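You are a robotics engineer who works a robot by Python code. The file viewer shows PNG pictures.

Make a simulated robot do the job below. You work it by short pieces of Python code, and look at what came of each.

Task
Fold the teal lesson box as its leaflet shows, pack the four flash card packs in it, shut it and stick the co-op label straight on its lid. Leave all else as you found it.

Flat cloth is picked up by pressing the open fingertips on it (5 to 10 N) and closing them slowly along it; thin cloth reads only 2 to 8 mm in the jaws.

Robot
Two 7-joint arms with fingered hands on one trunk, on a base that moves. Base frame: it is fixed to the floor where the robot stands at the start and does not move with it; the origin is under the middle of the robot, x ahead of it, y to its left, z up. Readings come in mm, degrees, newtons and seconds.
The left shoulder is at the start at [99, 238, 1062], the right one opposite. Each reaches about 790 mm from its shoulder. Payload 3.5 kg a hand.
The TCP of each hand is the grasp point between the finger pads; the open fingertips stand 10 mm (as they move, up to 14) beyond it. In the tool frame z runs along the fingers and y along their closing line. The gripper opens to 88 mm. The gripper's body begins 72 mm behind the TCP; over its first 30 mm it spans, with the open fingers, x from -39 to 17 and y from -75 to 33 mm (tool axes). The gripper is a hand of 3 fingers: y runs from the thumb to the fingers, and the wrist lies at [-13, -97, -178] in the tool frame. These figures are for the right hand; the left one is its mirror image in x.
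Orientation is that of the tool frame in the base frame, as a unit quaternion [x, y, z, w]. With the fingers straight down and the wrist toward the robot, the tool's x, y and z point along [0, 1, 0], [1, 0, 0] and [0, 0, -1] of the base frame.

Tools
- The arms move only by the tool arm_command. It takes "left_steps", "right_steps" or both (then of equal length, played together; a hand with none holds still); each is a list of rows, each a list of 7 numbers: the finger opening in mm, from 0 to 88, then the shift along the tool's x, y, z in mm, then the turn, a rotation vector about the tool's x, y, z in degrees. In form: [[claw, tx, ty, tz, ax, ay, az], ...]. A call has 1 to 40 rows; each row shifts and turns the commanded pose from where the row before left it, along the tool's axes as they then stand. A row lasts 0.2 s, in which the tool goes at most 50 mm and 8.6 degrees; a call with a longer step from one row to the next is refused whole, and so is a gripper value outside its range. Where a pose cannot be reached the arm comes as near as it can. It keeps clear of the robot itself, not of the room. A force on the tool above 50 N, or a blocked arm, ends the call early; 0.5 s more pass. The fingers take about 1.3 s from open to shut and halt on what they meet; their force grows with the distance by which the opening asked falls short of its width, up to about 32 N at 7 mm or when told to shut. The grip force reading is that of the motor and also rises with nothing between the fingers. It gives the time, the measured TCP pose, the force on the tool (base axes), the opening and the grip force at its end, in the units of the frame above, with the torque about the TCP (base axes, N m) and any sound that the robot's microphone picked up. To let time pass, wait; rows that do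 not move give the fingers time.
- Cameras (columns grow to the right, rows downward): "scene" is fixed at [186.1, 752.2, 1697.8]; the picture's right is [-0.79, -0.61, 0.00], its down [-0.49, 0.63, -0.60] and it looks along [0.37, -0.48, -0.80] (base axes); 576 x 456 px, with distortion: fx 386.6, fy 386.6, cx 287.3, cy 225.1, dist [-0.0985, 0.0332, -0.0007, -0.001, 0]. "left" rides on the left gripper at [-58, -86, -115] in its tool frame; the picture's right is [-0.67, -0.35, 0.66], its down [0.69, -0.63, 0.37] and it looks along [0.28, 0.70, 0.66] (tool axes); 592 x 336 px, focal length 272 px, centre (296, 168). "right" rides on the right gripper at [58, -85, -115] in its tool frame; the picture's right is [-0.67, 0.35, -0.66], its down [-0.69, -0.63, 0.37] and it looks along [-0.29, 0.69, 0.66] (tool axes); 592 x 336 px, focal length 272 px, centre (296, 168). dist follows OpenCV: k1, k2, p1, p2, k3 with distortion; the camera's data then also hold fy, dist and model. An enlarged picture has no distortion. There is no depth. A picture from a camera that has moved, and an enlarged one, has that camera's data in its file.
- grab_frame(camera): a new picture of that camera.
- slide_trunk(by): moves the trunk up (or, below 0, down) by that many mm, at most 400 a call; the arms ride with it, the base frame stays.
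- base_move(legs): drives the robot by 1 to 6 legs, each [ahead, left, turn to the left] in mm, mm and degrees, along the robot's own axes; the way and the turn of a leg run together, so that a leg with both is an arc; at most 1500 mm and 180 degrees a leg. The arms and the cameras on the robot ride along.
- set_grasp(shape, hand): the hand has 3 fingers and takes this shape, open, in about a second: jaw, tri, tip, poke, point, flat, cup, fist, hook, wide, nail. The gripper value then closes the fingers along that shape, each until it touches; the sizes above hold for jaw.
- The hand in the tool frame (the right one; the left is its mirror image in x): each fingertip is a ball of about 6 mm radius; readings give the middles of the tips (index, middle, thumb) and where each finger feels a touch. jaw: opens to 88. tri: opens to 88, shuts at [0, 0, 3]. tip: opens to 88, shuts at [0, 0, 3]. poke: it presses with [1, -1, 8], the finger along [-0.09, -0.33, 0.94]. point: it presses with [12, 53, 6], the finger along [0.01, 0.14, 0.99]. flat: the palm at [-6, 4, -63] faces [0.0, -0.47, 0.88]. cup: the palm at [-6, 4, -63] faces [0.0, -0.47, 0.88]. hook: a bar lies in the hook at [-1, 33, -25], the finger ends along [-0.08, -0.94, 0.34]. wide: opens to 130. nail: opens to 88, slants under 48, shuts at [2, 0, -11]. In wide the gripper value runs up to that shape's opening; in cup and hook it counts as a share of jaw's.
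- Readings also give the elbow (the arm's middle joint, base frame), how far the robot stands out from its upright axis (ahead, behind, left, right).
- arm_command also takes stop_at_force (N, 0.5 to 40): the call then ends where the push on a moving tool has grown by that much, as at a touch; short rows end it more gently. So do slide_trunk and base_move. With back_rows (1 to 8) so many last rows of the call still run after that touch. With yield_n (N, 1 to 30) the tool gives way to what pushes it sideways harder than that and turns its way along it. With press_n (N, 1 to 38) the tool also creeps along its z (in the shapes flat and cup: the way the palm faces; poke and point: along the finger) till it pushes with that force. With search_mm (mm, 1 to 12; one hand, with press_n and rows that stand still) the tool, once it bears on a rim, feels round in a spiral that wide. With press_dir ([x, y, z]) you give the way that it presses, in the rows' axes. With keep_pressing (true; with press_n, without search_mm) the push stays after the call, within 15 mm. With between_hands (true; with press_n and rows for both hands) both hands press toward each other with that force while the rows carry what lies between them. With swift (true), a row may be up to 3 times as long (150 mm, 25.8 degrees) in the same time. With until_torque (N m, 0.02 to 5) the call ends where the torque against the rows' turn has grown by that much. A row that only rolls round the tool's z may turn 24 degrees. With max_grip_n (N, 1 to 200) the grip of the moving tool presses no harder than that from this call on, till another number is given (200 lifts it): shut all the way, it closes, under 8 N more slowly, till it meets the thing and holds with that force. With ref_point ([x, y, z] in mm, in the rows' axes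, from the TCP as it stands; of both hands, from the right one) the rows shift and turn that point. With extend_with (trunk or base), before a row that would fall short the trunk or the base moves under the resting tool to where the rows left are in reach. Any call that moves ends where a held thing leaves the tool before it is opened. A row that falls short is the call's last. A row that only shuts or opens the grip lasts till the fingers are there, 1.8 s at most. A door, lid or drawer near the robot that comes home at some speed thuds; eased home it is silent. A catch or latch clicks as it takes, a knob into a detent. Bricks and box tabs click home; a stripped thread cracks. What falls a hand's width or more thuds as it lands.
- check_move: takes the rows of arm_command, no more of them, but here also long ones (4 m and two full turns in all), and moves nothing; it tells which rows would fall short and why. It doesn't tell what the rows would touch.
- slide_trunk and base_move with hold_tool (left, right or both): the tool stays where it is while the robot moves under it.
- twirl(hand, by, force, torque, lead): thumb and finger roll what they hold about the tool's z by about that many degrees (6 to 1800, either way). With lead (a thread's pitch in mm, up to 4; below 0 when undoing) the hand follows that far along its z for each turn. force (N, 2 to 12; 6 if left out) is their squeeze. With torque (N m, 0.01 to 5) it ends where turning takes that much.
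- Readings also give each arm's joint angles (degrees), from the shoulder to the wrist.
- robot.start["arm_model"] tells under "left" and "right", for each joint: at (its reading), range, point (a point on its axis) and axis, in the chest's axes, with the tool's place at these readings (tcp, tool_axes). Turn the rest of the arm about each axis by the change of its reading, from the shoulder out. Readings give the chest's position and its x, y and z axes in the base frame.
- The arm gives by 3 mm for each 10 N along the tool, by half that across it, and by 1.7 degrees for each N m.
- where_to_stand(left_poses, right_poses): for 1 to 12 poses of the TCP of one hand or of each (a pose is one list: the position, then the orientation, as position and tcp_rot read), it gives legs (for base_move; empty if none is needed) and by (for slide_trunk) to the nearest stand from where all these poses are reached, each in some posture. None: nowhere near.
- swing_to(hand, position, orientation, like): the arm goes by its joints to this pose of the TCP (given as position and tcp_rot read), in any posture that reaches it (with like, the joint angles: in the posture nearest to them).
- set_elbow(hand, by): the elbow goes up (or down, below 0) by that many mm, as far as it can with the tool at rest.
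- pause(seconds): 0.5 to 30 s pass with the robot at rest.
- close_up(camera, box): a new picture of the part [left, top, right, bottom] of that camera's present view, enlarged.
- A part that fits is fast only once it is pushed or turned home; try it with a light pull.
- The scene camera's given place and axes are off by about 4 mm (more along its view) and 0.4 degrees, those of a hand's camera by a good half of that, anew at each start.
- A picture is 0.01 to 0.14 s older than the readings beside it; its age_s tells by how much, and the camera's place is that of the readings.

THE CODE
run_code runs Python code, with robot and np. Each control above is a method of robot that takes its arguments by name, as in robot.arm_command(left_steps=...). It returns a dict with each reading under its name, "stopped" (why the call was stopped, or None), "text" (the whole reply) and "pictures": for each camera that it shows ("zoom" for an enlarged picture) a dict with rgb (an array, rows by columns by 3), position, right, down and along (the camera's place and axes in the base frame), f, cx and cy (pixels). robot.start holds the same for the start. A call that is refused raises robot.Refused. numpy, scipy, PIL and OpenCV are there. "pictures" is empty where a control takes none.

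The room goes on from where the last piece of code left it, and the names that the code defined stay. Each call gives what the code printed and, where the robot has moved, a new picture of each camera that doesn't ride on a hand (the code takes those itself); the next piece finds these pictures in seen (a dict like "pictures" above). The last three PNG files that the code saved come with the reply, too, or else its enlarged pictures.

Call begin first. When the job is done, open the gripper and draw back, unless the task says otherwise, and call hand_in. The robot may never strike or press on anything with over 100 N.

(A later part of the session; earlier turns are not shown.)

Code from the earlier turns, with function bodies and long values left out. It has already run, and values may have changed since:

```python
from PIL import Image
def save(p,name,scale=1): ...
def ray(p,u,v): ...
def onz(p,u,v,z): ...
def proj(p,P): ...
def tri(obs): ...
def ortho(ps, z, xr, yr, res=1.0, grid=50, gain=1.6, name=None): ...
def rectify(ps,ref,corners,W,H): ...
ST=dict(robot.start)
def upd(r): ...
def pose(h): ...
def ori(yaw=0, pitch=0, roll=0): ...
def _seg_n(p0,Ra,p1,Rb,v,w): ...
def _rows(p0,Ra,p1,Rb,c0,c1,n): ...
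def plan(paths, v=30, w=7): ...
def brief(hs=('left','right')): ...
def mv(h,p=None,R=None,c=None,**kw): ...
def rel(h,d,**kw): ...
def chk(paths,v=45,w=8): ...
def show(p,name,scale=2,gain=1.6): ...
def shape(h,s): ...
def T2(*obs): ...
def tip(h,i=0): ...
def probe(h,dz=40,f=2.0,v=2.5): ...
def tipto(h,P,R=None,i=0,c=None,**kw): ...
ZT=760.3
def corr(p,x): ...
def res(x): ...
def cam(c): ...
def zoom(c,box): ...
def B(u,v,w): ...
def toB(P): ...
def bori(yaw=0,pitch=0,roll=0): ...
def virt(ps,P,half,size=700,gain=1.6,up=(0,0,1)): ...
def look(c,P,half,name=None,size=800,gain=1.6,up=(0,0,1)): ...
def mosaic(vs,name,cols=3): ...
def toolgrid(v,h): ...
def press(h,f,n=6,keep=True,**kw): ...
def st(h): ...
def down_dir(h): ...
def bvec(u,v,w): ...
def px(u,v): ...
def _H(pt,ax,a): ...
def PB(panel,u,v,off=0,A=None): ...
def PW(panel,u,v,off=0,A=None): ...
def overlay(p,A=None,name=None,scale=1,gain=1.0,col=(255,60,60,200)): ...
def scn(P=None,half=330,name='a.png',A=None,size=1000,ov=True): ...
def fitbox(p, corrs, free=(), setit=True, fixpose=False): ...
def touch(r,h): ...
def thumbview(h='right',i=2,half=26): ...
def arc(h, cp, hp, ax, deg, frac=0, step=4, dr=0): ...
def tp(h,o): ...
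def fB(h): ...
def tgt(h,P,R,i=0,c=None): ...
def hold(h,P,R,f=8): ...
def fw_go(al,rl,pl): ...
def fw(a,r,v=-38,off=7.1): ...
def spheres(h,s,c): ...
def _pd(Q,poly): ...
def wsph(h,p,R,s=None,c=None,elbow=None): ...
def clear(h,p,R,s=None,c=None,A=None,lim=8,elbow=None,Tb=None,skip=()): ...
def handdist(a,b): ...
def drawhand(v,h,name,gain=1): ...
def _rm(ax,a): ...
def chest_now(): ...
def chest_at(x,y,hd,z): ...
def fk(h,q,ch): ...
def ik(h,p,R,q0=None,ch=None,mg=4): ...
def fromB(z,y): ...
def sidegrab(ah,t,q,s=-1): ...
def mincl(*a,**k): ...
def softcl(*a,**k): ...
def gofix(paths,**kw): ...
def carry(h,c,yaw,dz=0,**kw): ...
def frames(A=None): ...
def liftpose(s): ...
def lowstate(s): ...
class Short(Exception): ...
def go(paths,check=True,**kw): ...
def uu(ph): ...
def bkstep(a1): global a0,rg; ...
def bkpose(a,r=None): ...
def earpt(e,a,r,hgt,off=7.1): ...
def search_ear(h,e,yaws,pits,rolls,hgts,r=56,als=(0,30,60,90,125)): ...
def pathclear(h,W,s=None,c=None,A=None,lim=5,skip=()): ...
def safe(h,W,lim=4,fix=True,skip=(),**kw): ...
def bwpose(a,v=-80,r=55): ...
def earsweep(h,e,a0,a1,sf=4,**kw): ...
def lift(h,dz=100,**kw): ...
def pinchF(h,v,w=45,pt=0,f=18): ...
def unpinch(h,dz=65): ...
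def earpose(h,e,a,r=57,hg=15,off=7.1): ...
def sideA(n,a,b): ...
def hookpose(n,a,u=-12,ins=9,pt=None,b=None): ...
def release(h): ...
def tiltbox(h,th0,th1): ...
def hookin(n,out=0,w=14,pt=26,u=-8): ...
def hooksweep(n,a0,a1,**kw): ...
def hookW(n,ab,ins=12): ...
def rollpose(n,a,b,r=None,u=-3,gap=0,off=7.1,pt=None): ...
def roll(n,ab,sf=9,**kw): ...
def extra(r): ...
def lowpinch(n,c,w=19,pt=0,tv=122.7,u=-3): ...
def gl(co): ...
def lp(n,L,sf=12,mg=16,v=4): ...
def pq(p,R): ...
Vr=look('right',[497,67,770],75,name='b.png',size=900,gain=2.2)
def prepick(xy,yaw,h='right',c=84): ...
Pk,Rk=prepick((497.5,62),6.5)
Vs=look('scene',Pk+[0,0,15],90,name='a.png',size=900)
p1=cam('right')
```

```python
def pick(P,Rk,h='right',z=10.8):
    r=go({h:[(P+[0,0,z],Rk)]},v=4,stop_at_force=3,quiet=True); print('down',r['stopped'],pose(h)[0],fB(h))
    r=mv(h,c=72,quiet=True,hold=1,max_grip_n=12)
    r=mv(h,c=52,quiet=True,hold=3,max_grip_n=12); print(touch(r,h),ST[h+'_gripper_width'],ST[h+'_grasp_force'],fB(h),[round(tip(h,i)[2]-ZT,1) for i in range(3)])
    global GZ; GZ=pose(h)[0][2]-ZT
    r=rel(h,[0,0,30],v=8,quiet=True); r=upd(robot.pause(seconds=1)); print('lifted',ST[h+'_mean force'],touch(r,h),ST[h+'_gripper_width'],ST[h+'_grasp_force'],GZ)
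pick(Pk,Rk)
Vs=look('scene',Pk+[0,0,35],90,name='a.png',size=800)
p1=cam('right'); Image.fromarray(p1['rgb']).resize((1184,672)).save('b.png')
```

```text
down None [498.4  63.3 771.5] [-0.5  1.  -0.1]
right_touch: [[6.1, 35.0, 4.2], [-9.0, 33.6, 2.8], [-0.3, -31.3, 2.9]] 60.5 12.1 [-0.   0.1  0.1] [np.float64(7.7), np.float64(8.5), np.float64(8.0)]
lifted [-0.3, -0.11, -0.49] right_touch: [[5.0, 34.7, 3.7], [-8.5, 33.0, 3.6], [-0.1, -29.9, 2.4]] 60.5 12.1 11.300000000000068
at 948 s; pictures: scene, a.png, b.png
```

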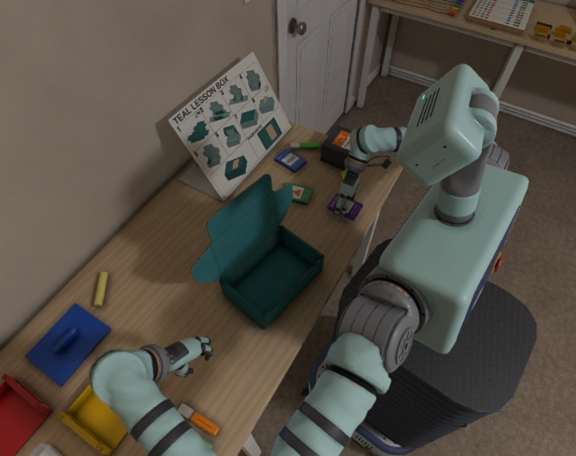

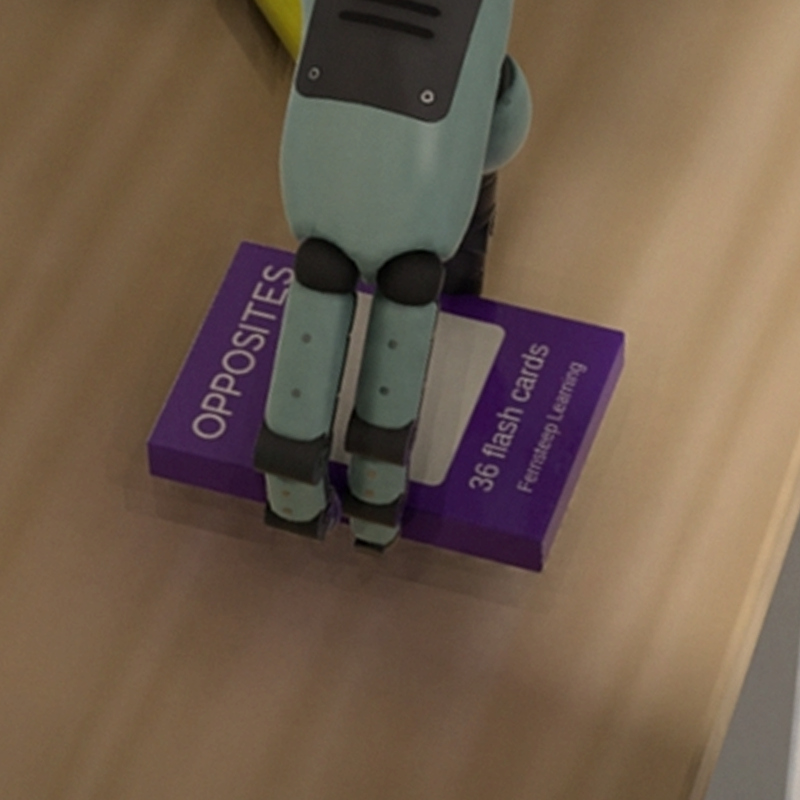

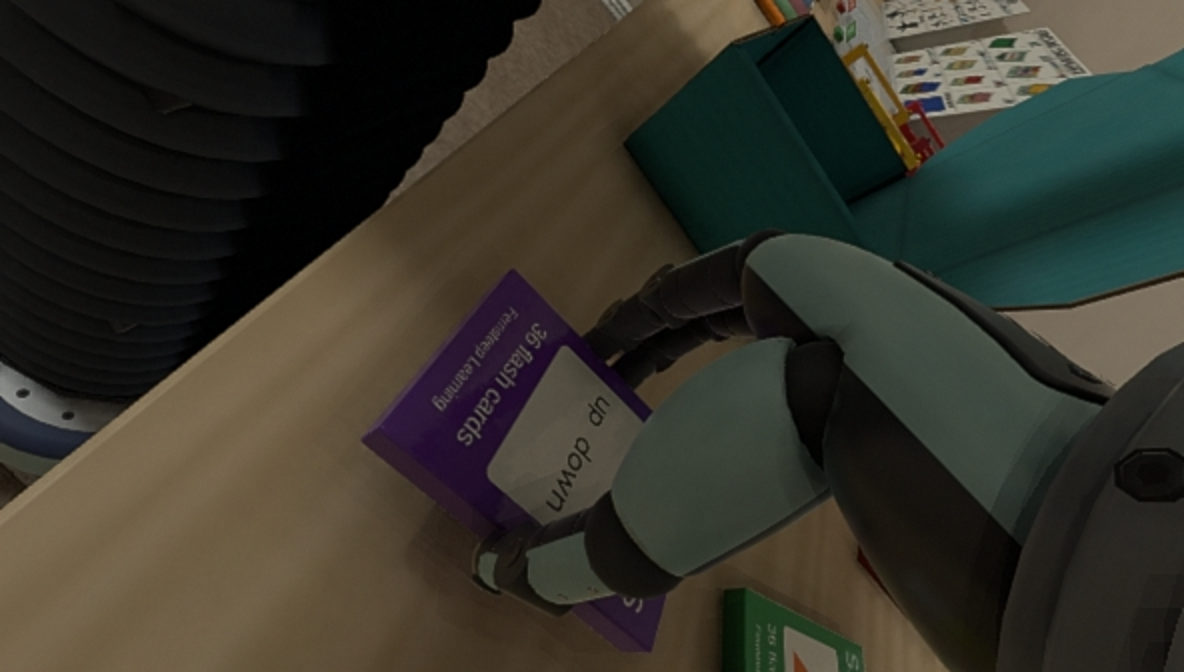

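```python
def over(v,u=12,h='right',via=()):
    Rb=bori(90);W=list(via)+[(B(-5,v,118),Rb),(B(u,v,100),Rb)]
    safe(h,W,v=25,c=None) if False else None
    c=pathclear(h,W,c=62,lim=5); assert not c,c
    gofix({h:W},v=25)
    print(clear(h,B(u,v,GZ+2.2),Rb,c=76,lim=9,skip=('table','base')))
pa,Ra=pose('right')
over(-44,via=[(np.array([pa[0],pa[1]+10,ZT+118]),Ra)])
V=scn(B(0,-20,60),170,name='a.png')
p1=cam('right'); overlay(p1,None,'b.png',2,gain=2)
```

```text
right [531.  338.9 861.1] y [0.09, 1.0, 0.0] z [-0.0, 0.0, -1.0] F [-0.3, -0.2, -0.6] w 60.6 g 12.2 J [63, 22, -52, 110, 86, -89, 26] E [482, -31, 948]
[]
at 953 s; pictures: scene, a.png, b.png
```

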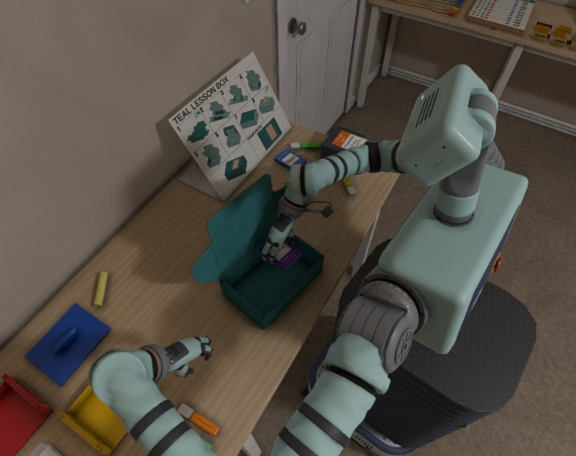

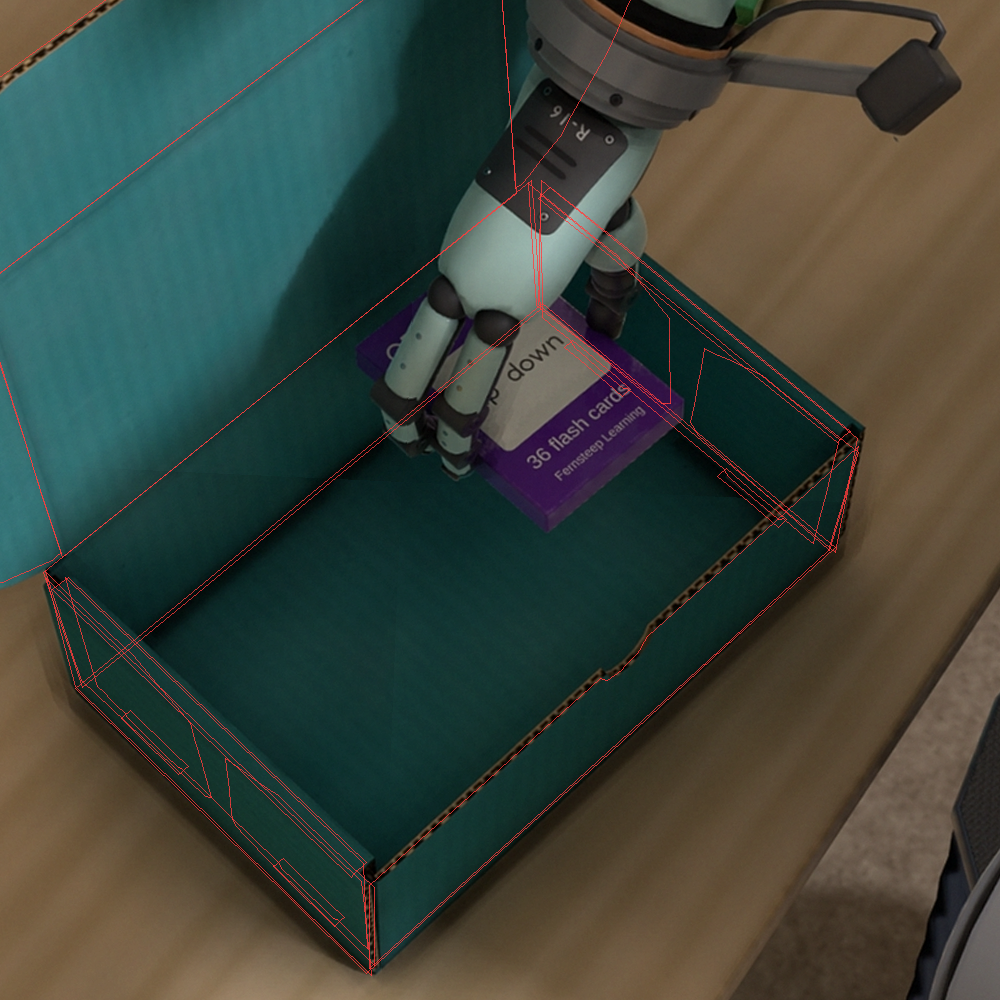

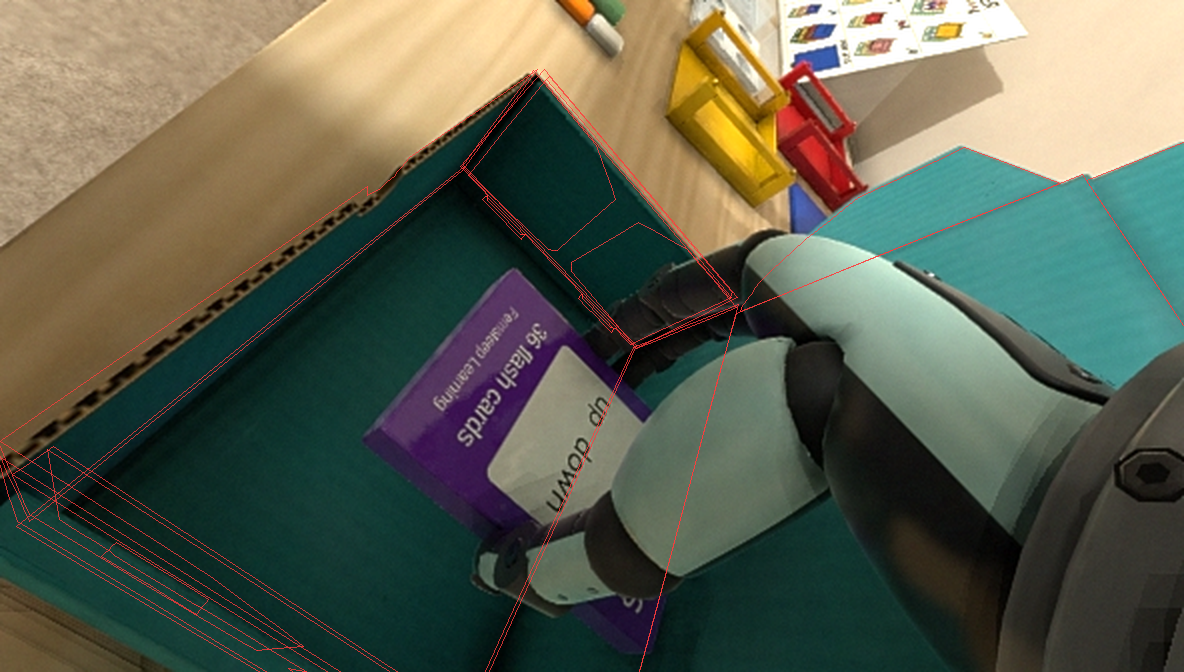

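```python
def place(v,wb,u=12,h='right'):
    Rb=bori(90)
    r=go({h:[(B(u,v,wb+GZ+6),Rb)]},v=10,stop_at_force=3,quiet=True); assert not r['stopped'],(r['stopped'],pose(h)[0])
    r=go({h:[(B(u,v,wb+GZ-2),Rb)]},v=1.2,stop_at_force=2,quiet=True); print('set',r['stopped'],toB(pose(h)[0]),'expect',wb+GZ,fB(h))
    r=mv(h,c=68,quiet=True,hold=1); r=mv(h,c=76,quiet=True,hold=1); print(touch(r,h),fB(h))
    go({h:[(B(u,v,wb+GZ+20),Rb)]},v=5,quiet=True); go({h:[(B(u-4,v,100),Rb),(B(-12,v,118),Rb)]},v=20,quiet=True)
place(-44,2.2)
V=scn(B(0,-20,40),170,name='a.png')
```

```text
STOPPED stopped in row 6 (right hand): the force on the tool changed by as much as was asked; the 
set stopped in row 6 (right hand): the force on the tool changed by as much as was asked; the commanded pose now lies on the row's line, as far along as the tool got [ 12.5 -45.   14.6] expect 13.500000000000068 [-0.1 -0.2  0.2]
None [-0.1  0.3 -0.1]
at 963 s; pictures: scene, a.png
```

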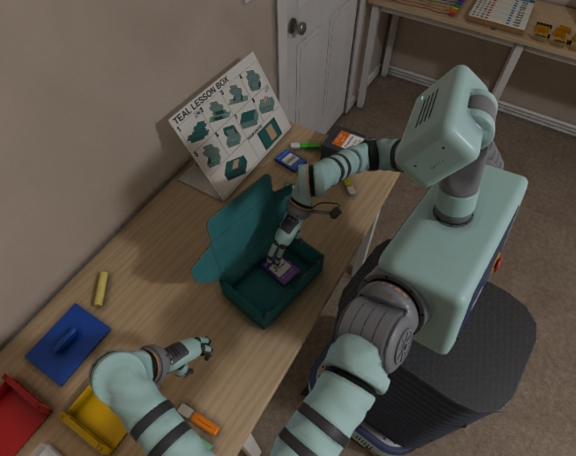

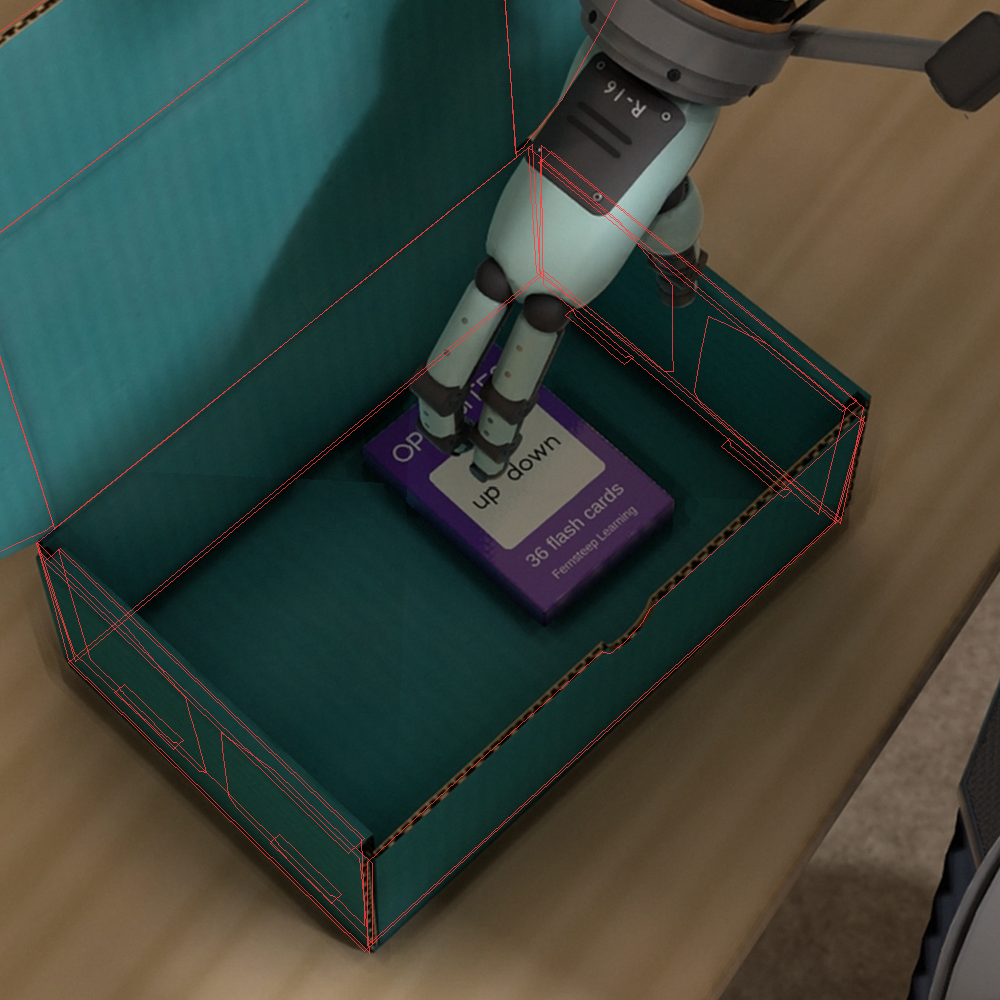

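```python
safe('right',[(np.array([500,200,ZT+118]),ori(90),84),(np.array([540,100,ZT+110]),ori(100))])
Pk,Rk=prepick((663,89),19)
gofix({'right':[(Pk+[0,0,26],Rk)]},v=15)
Vs=look('scene',Pk+[0,0,15],90,name='a.png',size=800)
p1=cam('right'); Image.fromarray(p1['rgb']).resize((1184,672)).save('b.png')
ortho([p1],771.3,(560,860),(-20,320),0.4,name='c.png',gain=2)
print([tip('right',i) for i in range(3)])
```

```text
right [540.5 101.2 869.9] y [-0.18, 0.98, -0.0] z [0.0, -0.0, -1.0] F [-0.4, -0.4, -1.1] w 80.6 g 0.0 J [45, 57, -32, 120, 122, -93, -15] E [388, -210, 983]
right [662.5  88.5 819.3] y [-0.32, 0.95, -0.0] z [-0.0, -0.0, -1.0] F [-0.4, 0.9, -0.4] w 80.6 g 0.1 J [57, 44, -37, 81, 128, -105, -39] E [457, -140, 977]
right [663.   88.1 787.6] y [-0.33, 0.94, -0.0] z [0.0, -0.0, -1.0] F [0.7, 1.0, 0.3] w 80.6 g 0.0 J [55, 41, -37, 77, 125, -103, -44] E [450, -131, 963]
[array([643. , 131.1, 784.9]), array([655.6, 136.2, 783.3]), array([679.1,  41.5, 786.1])]
at 968 s; pictures: scene, a.png, b.png, c.png
```

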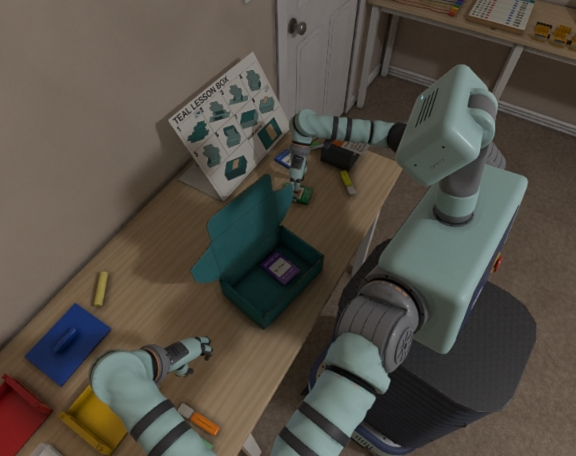

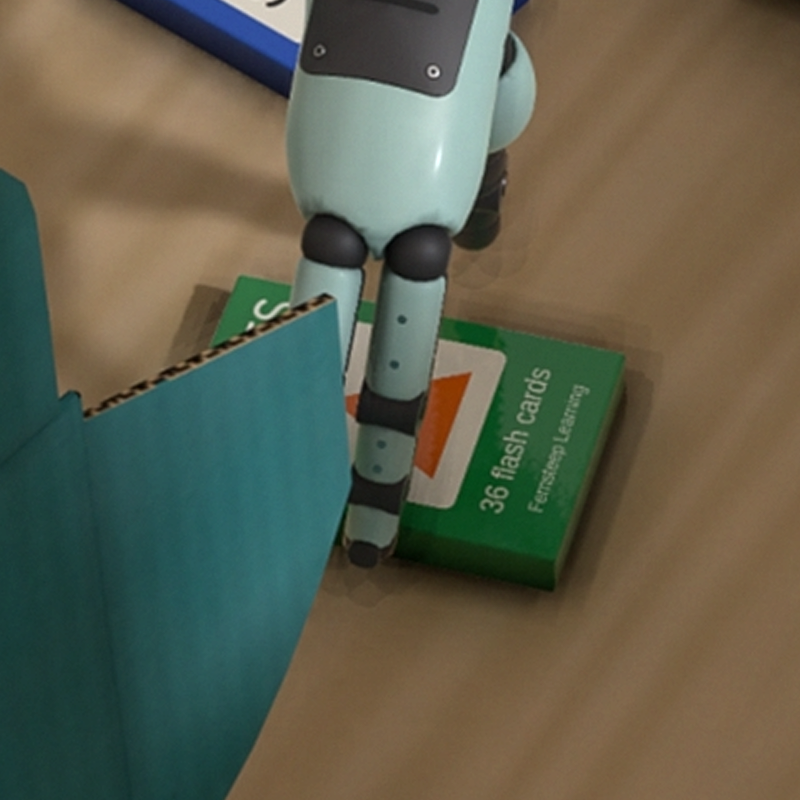

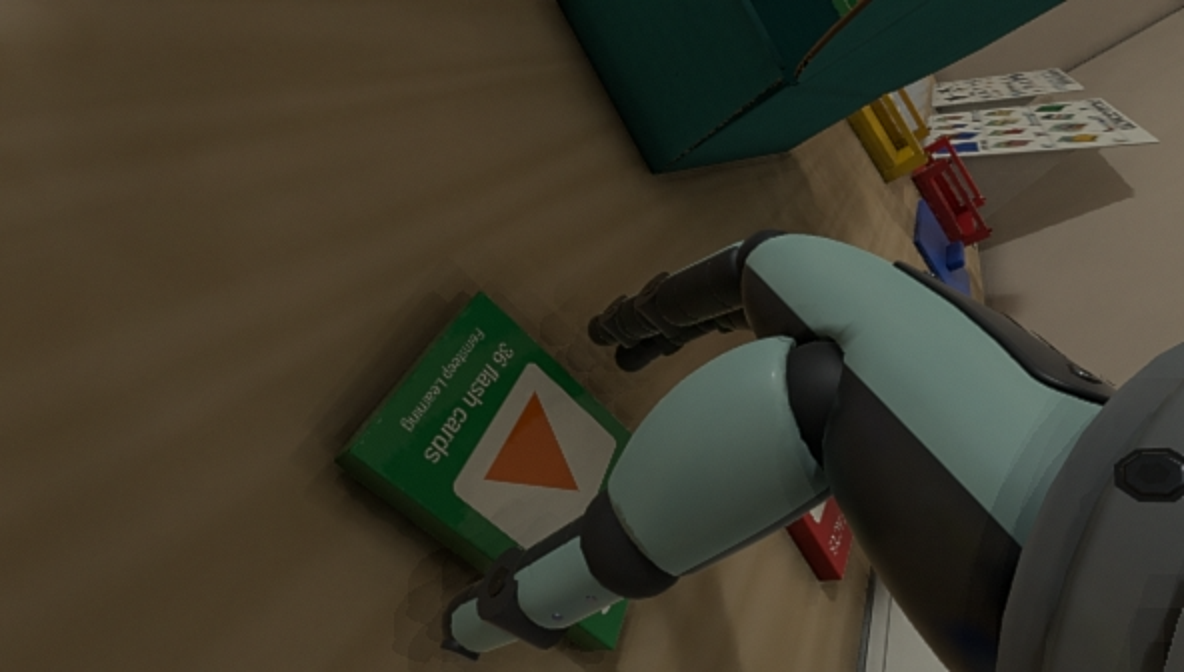

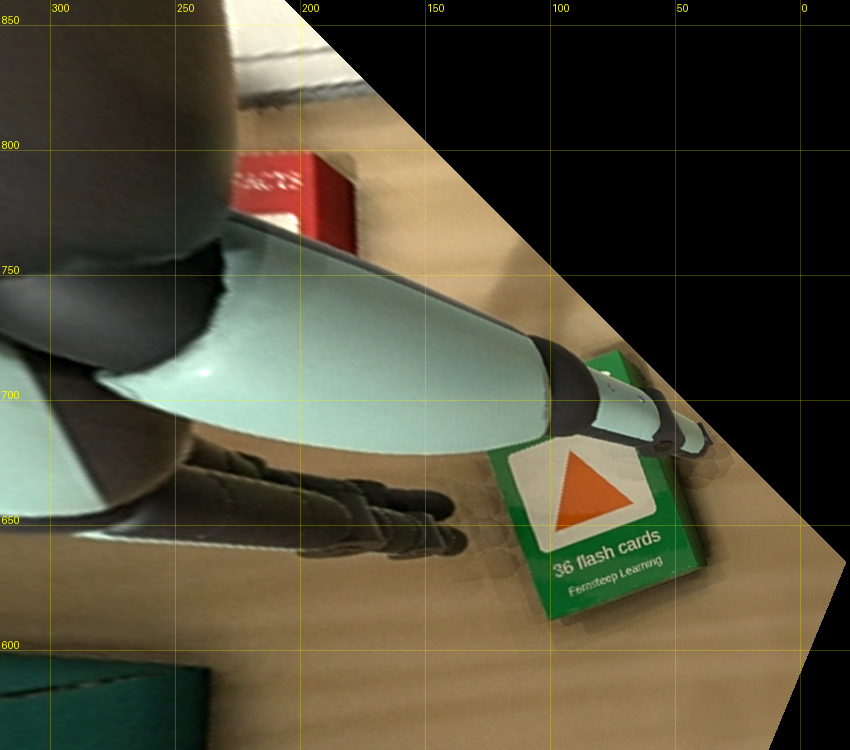

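```python
pick(Pk+[0,-1,0],Rk)
pa,Ra=pose('right')
over(42,via=[(np.array([pa[0],pa[1],ZT+90]),Ra),(np.array([520,100,ZT+118]),ori(95)),(np.array([500,250,ZT+118]),ori(88))])
V=scn(B(0,0,60),170,name='a.png')
```

```text
down None [664.8  88.7 772.6] [-1.4  0.6  0.3]
right_touch: [[5.6, 31.2, 3.2], [-9.8, 33.2, 2.9], [-0.1, -31.6, 1.9]] 58.2 12.0 [-0.1 -0.1 -0. ] [np.float64(9.2), np.float64(8.3), np.float64(10.3)]
lifted [-0.01, -0.04, -0.7] right_touch: [[4.7, 30.4, 2.4], [-8.7, 31.8, 3.3], [0.9, -31.1, 3.4]] 58.2 12.8 12.0
right [538.9 423.3 859.7] y [0.08, 1.0, -0.0] z [-0.0, -0.0, -1.0] F [-0.1, 0.0, -0.5] w 58.0 g 11.8 J [70, 8, -56, 94, 82, -86, 25] E [493, 52, 961]
[]
at 980 s; pictures: scene, a.png
```

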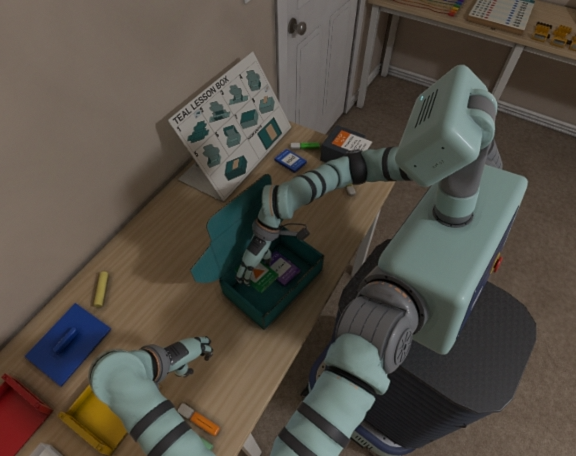

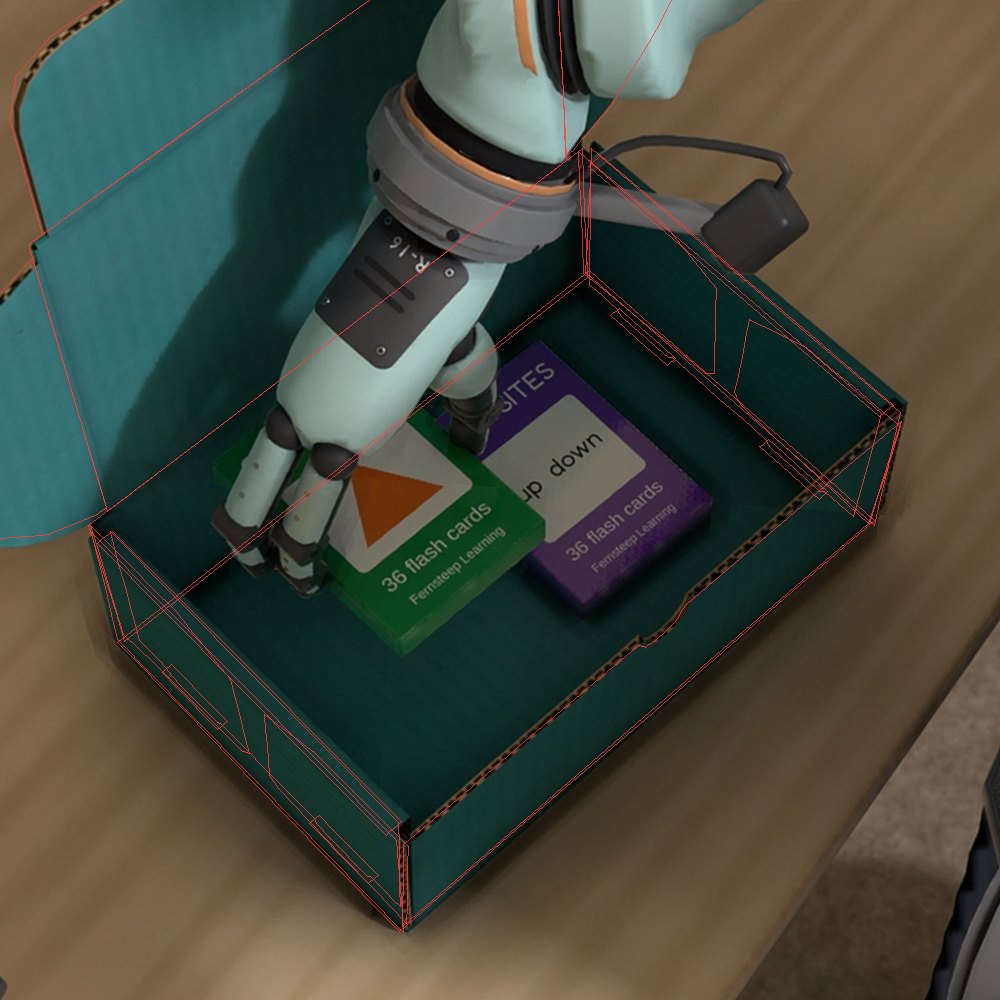

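```python
place(44,2.2)
V=scn(B(0,0,40),170,name='c.png')
safe('right',[(np.array([500,200,ZT+118]),ori(90),84),(np.array([540,100,ZT+120]),ori(90)),(np.array([700,40,ZT+120]),ori(87))])
print(chk({'right':[(np.array([768,-19,ZT+100]),ori(87)),(np.array([768,-19,ZT+11]),ori(87))]}).split('\n')[0])
Vs=look('scene',[768,-19,775],120,name='a.png',size=800)
ortho([Vs],771.3,(660,860),(-140,80),0.25,name='b.png',gain=1)
```

```text
STOPPED stopped in row 8 (right hand): the force on the tool changed by as much as was asked; the 
set stopped in row 8 (right hand): the force on the tool changed by as much as was asked; the commanded pose now lies on the row's line, as far along as the tool got [12.8 46.2 14.1] expect 14.2 [ 0.3 -0.2 -0.3]
None [0.1 0.2 0.2]
right [699.8  40.9 880.4] y [0.06, 1.0, 0.01] z [0.0, 0.01, -1.0] F [-0.3, 1.2, 0.0] w 82.2 g 0.1 J [58, 52, -33, 82, 126, -97, -26] E [445, -176, 1008]
every row is in reach
at 996 s; pictures: scene, c.png, a.png, b.png
```

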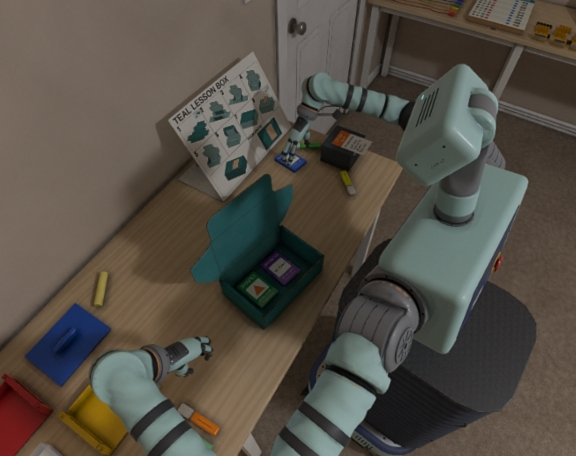

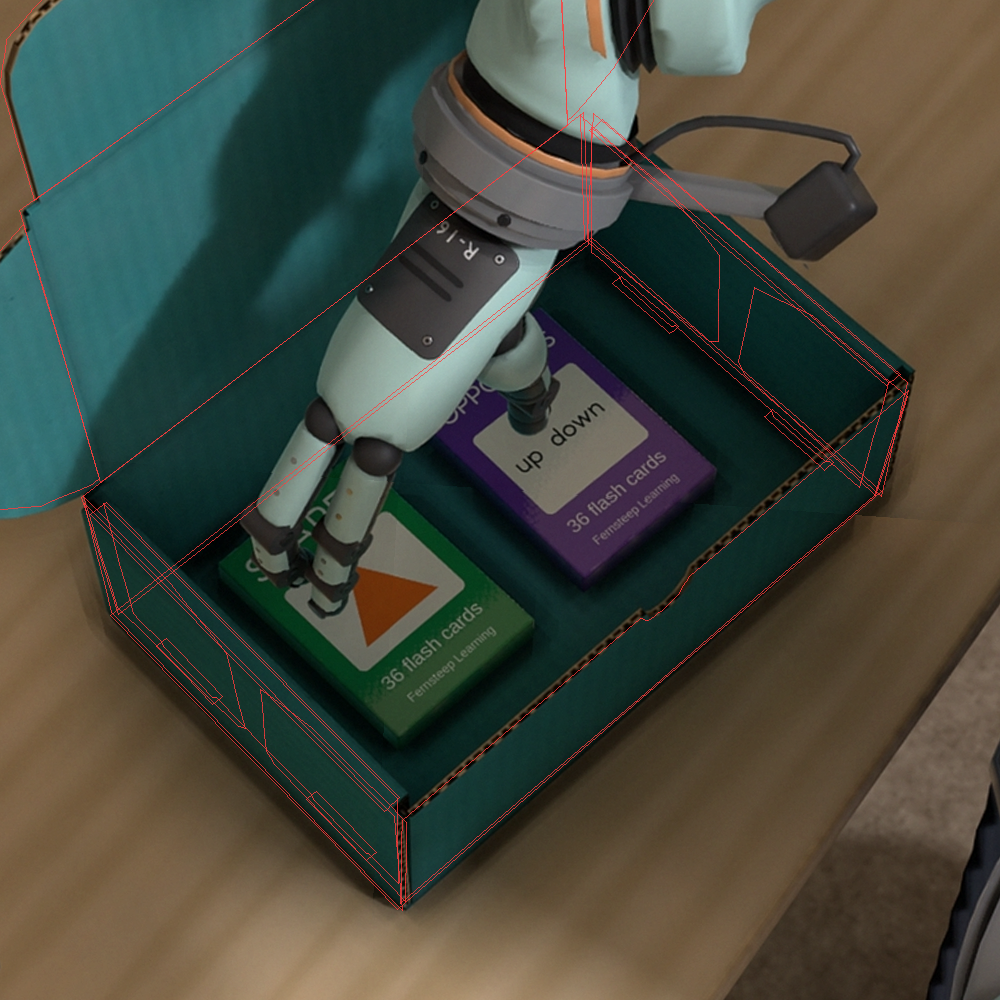

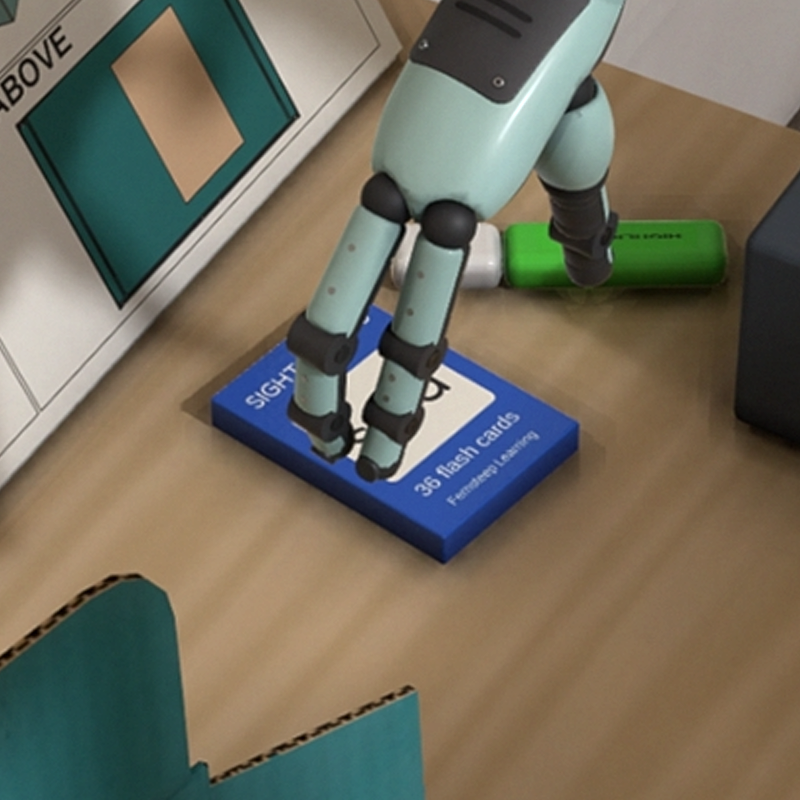

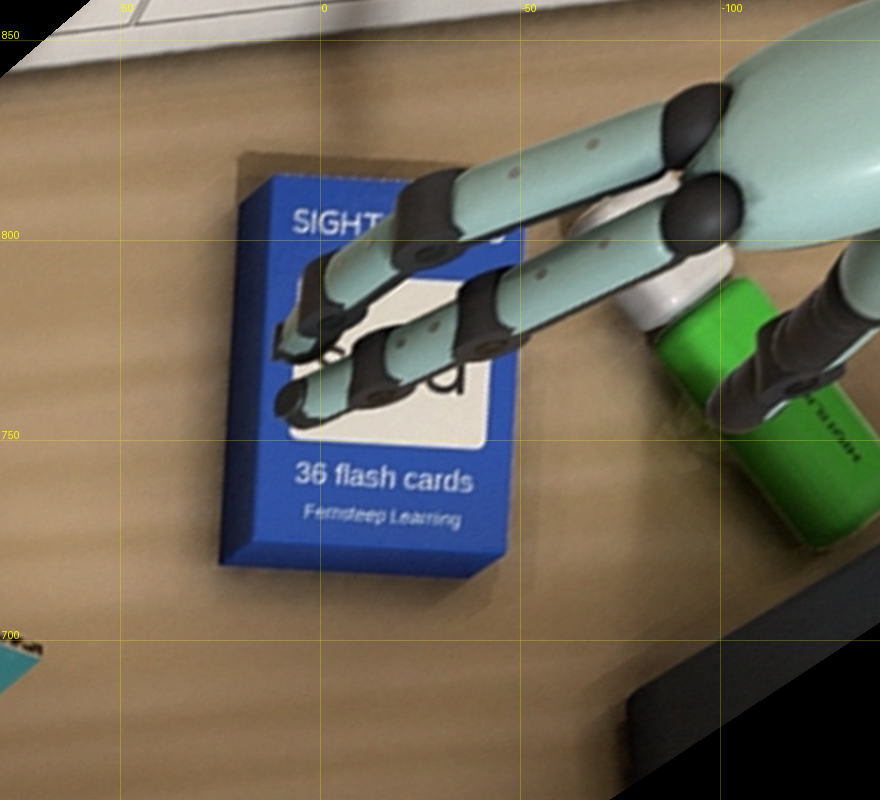

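```python
go({'right':[(np.array([766,-19,ZT+100]),ori(87),80)]},quiet=True)
Pk,Rk=prepick((766,-19),-3,c=80)
gofix({'right':[(Pk+[0,0,30],Rk)]},v=10,stop_at_force=3)
Vs=look('scene',Pk+[-30,-50,60],150,name='a.png',size=900)
p1=cam('right'); Image.fromarray(p1['rgb']).resize((1184,672)).save('b.png')
print([tip('right',i) for i in range(3)])
```

```text
right [767.5 -18.3 819.7] y [0.05, 1.0, -0.01] z [-0.0, -0.01, -1.0] F [0.2, 0.4, 0.0] w 82.2 g 0.2 J [66, 42, -32, 45, 125, -103, -50] E [484, -121, 1014]
right [764.7 -20.  791.2] y [0.06, 1.0, 0.01] z [0.0, 0.01, -1.0] F [0.6, 0.2, 0.5] w 82.2 g 0.0 J [65, 40, -32, 41, 123, -101, -55] E [483, -115, 1002]
[array([763. ,  26.1, 787.3]), array([777. ,  25.6, 787.8]), array([762.1, -66.3, 789.3])]
at 1000 s; pictures: scene, a.png, b.png
```

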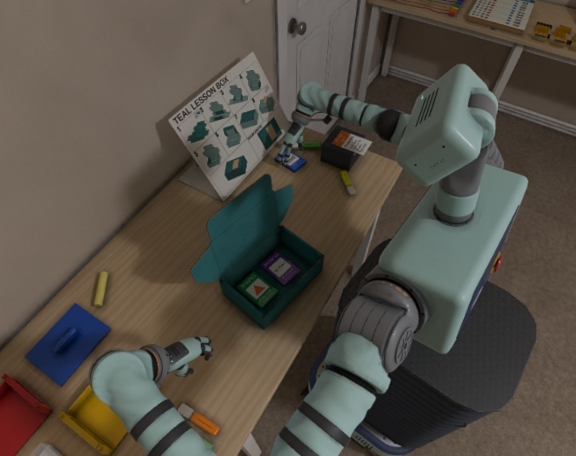

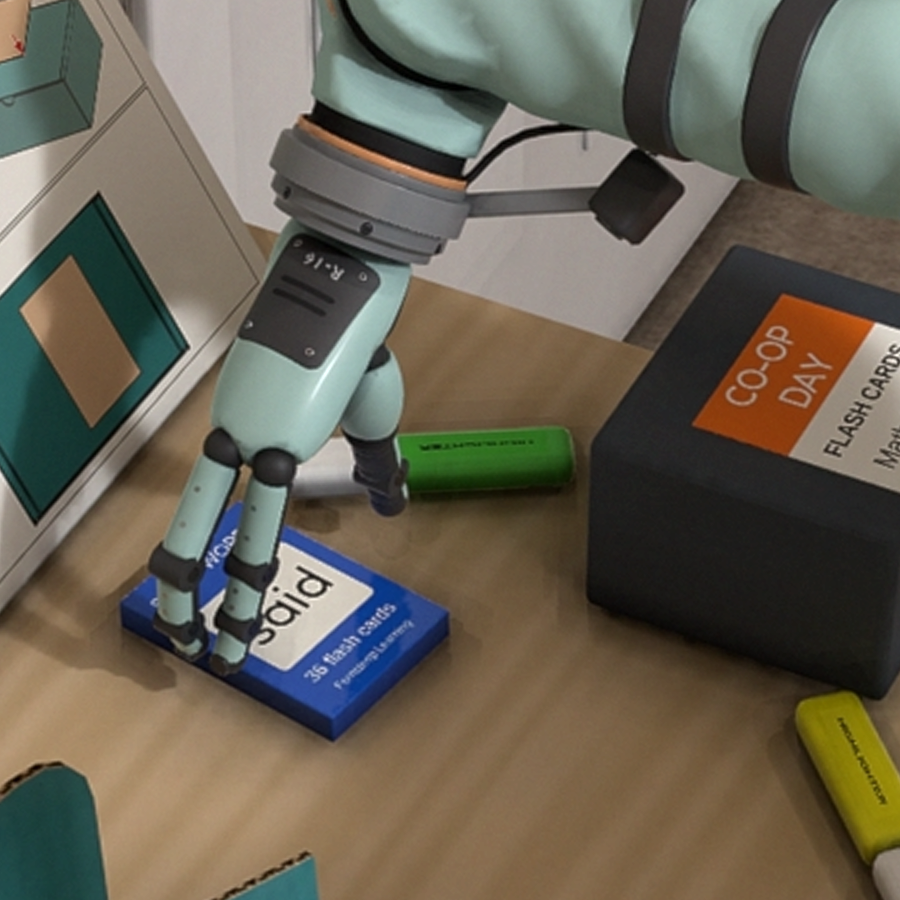

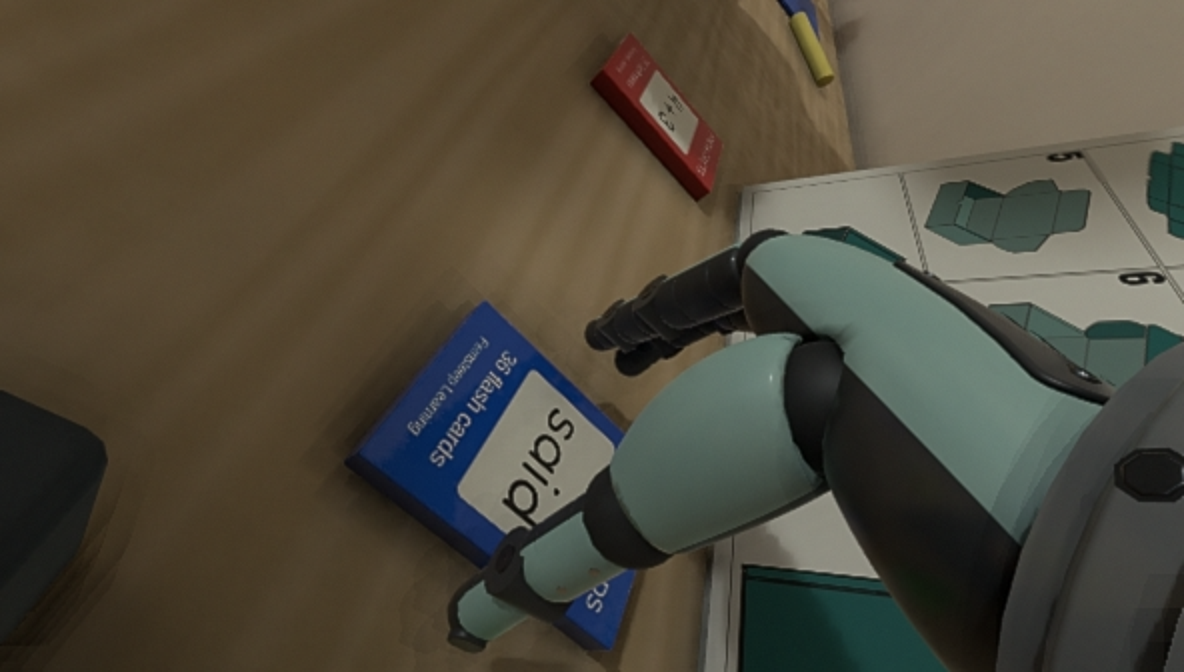

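```python
print('red',[onz(p1,x/2,y/2,771.3) for x,y in [(629,33),(591,81),(709,192),(722,146)]])
print('blue',[onz(p1,x/2,y/2,771.3) for x,y in [(485,301),(357,453),(611,649)]])
pick(Pk+[2,0,0],Rk,z=10.5)
pa,Ra=pose('right')
over(-44,via=[(np.array([pa[0]-5,pa[1]+5,ZT+100]),Ra),(np.array([680,50,ZT+118]),ori(88)),(np.array([520,100,ZT+118]),ori(88)),(np.array([500,250,ZT+118]),ori(88))])
V=scn(B(0,0,60),170,name='a.png')
```

```text
red [array([705.3, 248.4, 771.3]), array([707.4, 169.2, 771.3]), array([798.2, 191.3, 771.3]), array([796.5, 251.7, 771.3])]
blue [array([727.9,  12.4, 771.3]), array([724. , -50.6, 771.3]), array([815.8, -54.8, 771.3])]
down None [769.2 -18.8 770.5] [-0.5  0.4 -0.2]
  >> stopped in row 1 (right hand): the held thing left the tool; the commanded pose is now the measured one
STOPPED stopped in row 1 (right hand): the held thing left the tool; the commanded pose is now the
right_touch: [[5.1, 33.1, -0.3], [-8.6, 32.5, 3.2], [0.5, -30.9, 3.0]] 73.1 11.6 [-0.   0.3  0. ] [np.float64(5.5), np.float64(7.2), np.float64(6.3)]
lifted [-0.36, -0.03, -0.61] right_touch: [[5.2, 32.9, -0.7], [-9.1, 31.6, 2.8], [0.0, -31.2, 4.4]] 72.6 12.0 10.300000000000068
right [531.1 339.1 860.4] y [0.09, 1.0, 0.0] z [0.0, 0.0, -1.0] F [0.1, -0.7, -0.7] w 71.7 g 12.1 J [64, 23, -54, 110, 86, -87, 26] E [484, -32, 953]
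[]
at 1013 s; pictures: scene, a.png
```

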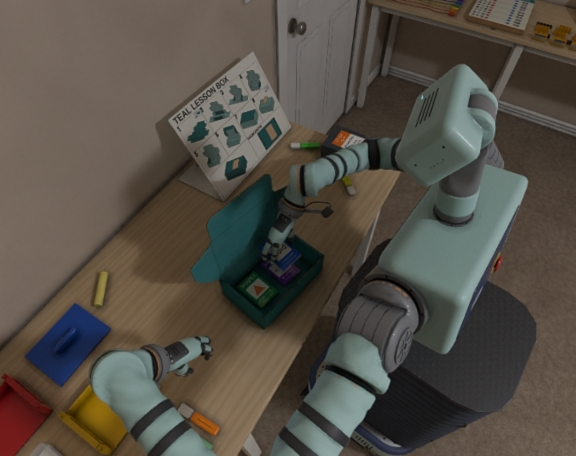

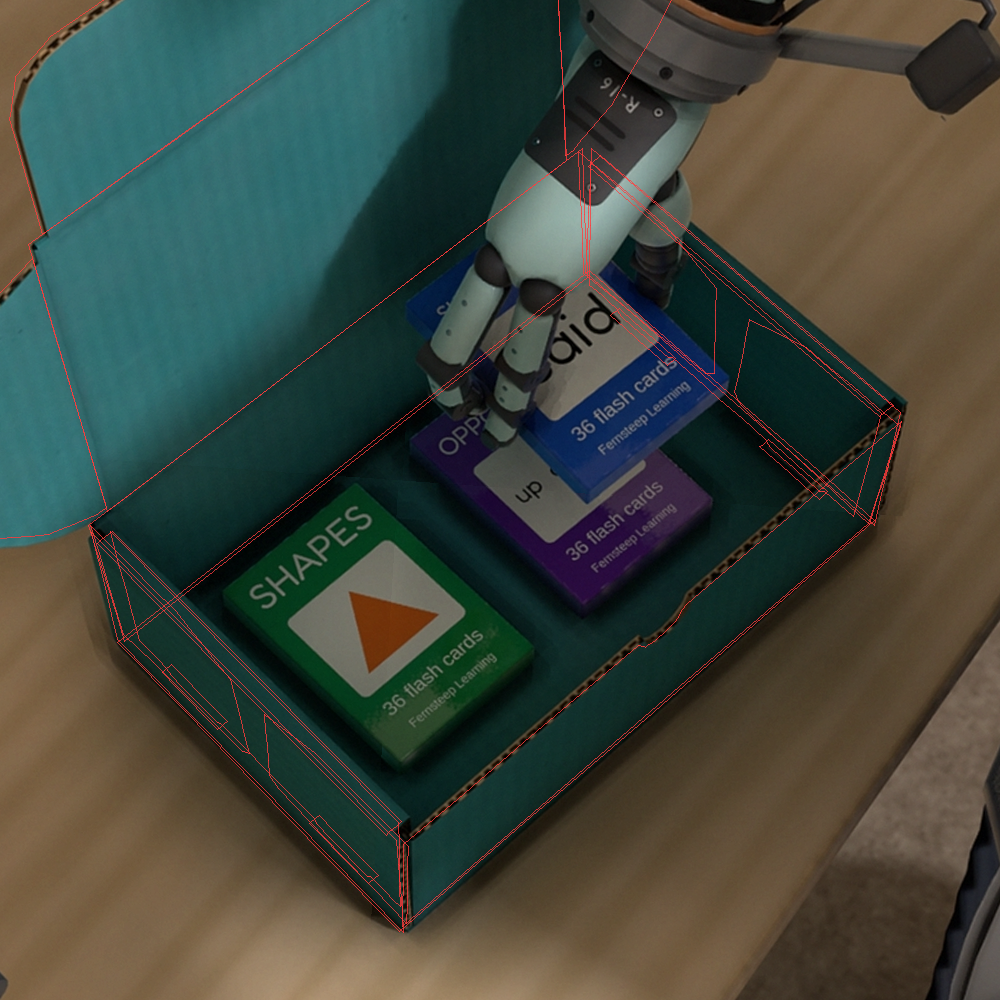

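```python
def place(v,wb,u=12,h='right'):
    Rb=bori(90);w0=ST[h+'_gripper_width']
    r=go({h:[(B(u,v,wb+GZ+6),Rb)]},v=10,stop_at_force=3,quiet=True); assert not r['stopped'],(r['stopped'],pose(h)[0])
    r=go({h:[(B(u,v,wb+GZ-2),Rb)]},v=1.2,stop_at_force=2,quiet=True); print('set',toB(pose(h)[0]),'expect',wb+GZ,fB(h))
    r=mv(h,c=max(68,w0+4),quiet=True,hold=1); r=mv(h,c=max(76,w0+10),quiet=True,hold=1); print(touch(r,h),fB(h),[toB(tip(h,i)) for i in range(3)])
    go({h:[(B(u,v,wb+GZ+20),Rb)]},v=5,quiet=True); go({h:[(B(u-4,v,100),Rb),(B(-12,v,118),Rb)]},v=20,quiet=True)
place(-44,13.2)
safe('right',[(np.array([500,200,ZT+118]),ori(90),84),(np.array([540,100,ZT+120]),ori(90)),(np.array([720,90,ZT+110]),ori(89)),(np.array([750,170,ZT+90]),ori(89))])
V=scn(B(0,0,40),170,name='c.png')
p1=cam('right'); Image.fromarray(p1['rgb']).resize((1184,672)).save('b.png')
ortho([p1],771.3,(660,860),(120,320),0.25,name='a.png',gain=2)
```

```text
STOPPED stopped in row 6 (right hand): the force on the tool changed by as much as was asked; the 
set [ 11.8 -44.3  25.2] expect 23.500000000000068 [-0.5  0.2 -0.3]
None [-0.2  0.  -0.1] [array([ 6.3,  0.8, 21.4]), array([20.2,  1. , 21.7]), array([ 12.7, -92.4,  23. ])]
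right [749.3 169.8 849.6] y [0.01, 1.0, -0.0] z [-0.0, 0.0, -1.0] F [0.8, -0.5, 0.5] w 82.2 g 0.1 J [71, 31, -40, 61, 116, -92, -30] E [507, -62, 1006]
at 1027 s; pictures: scene, c.png, b.png, a.png
```

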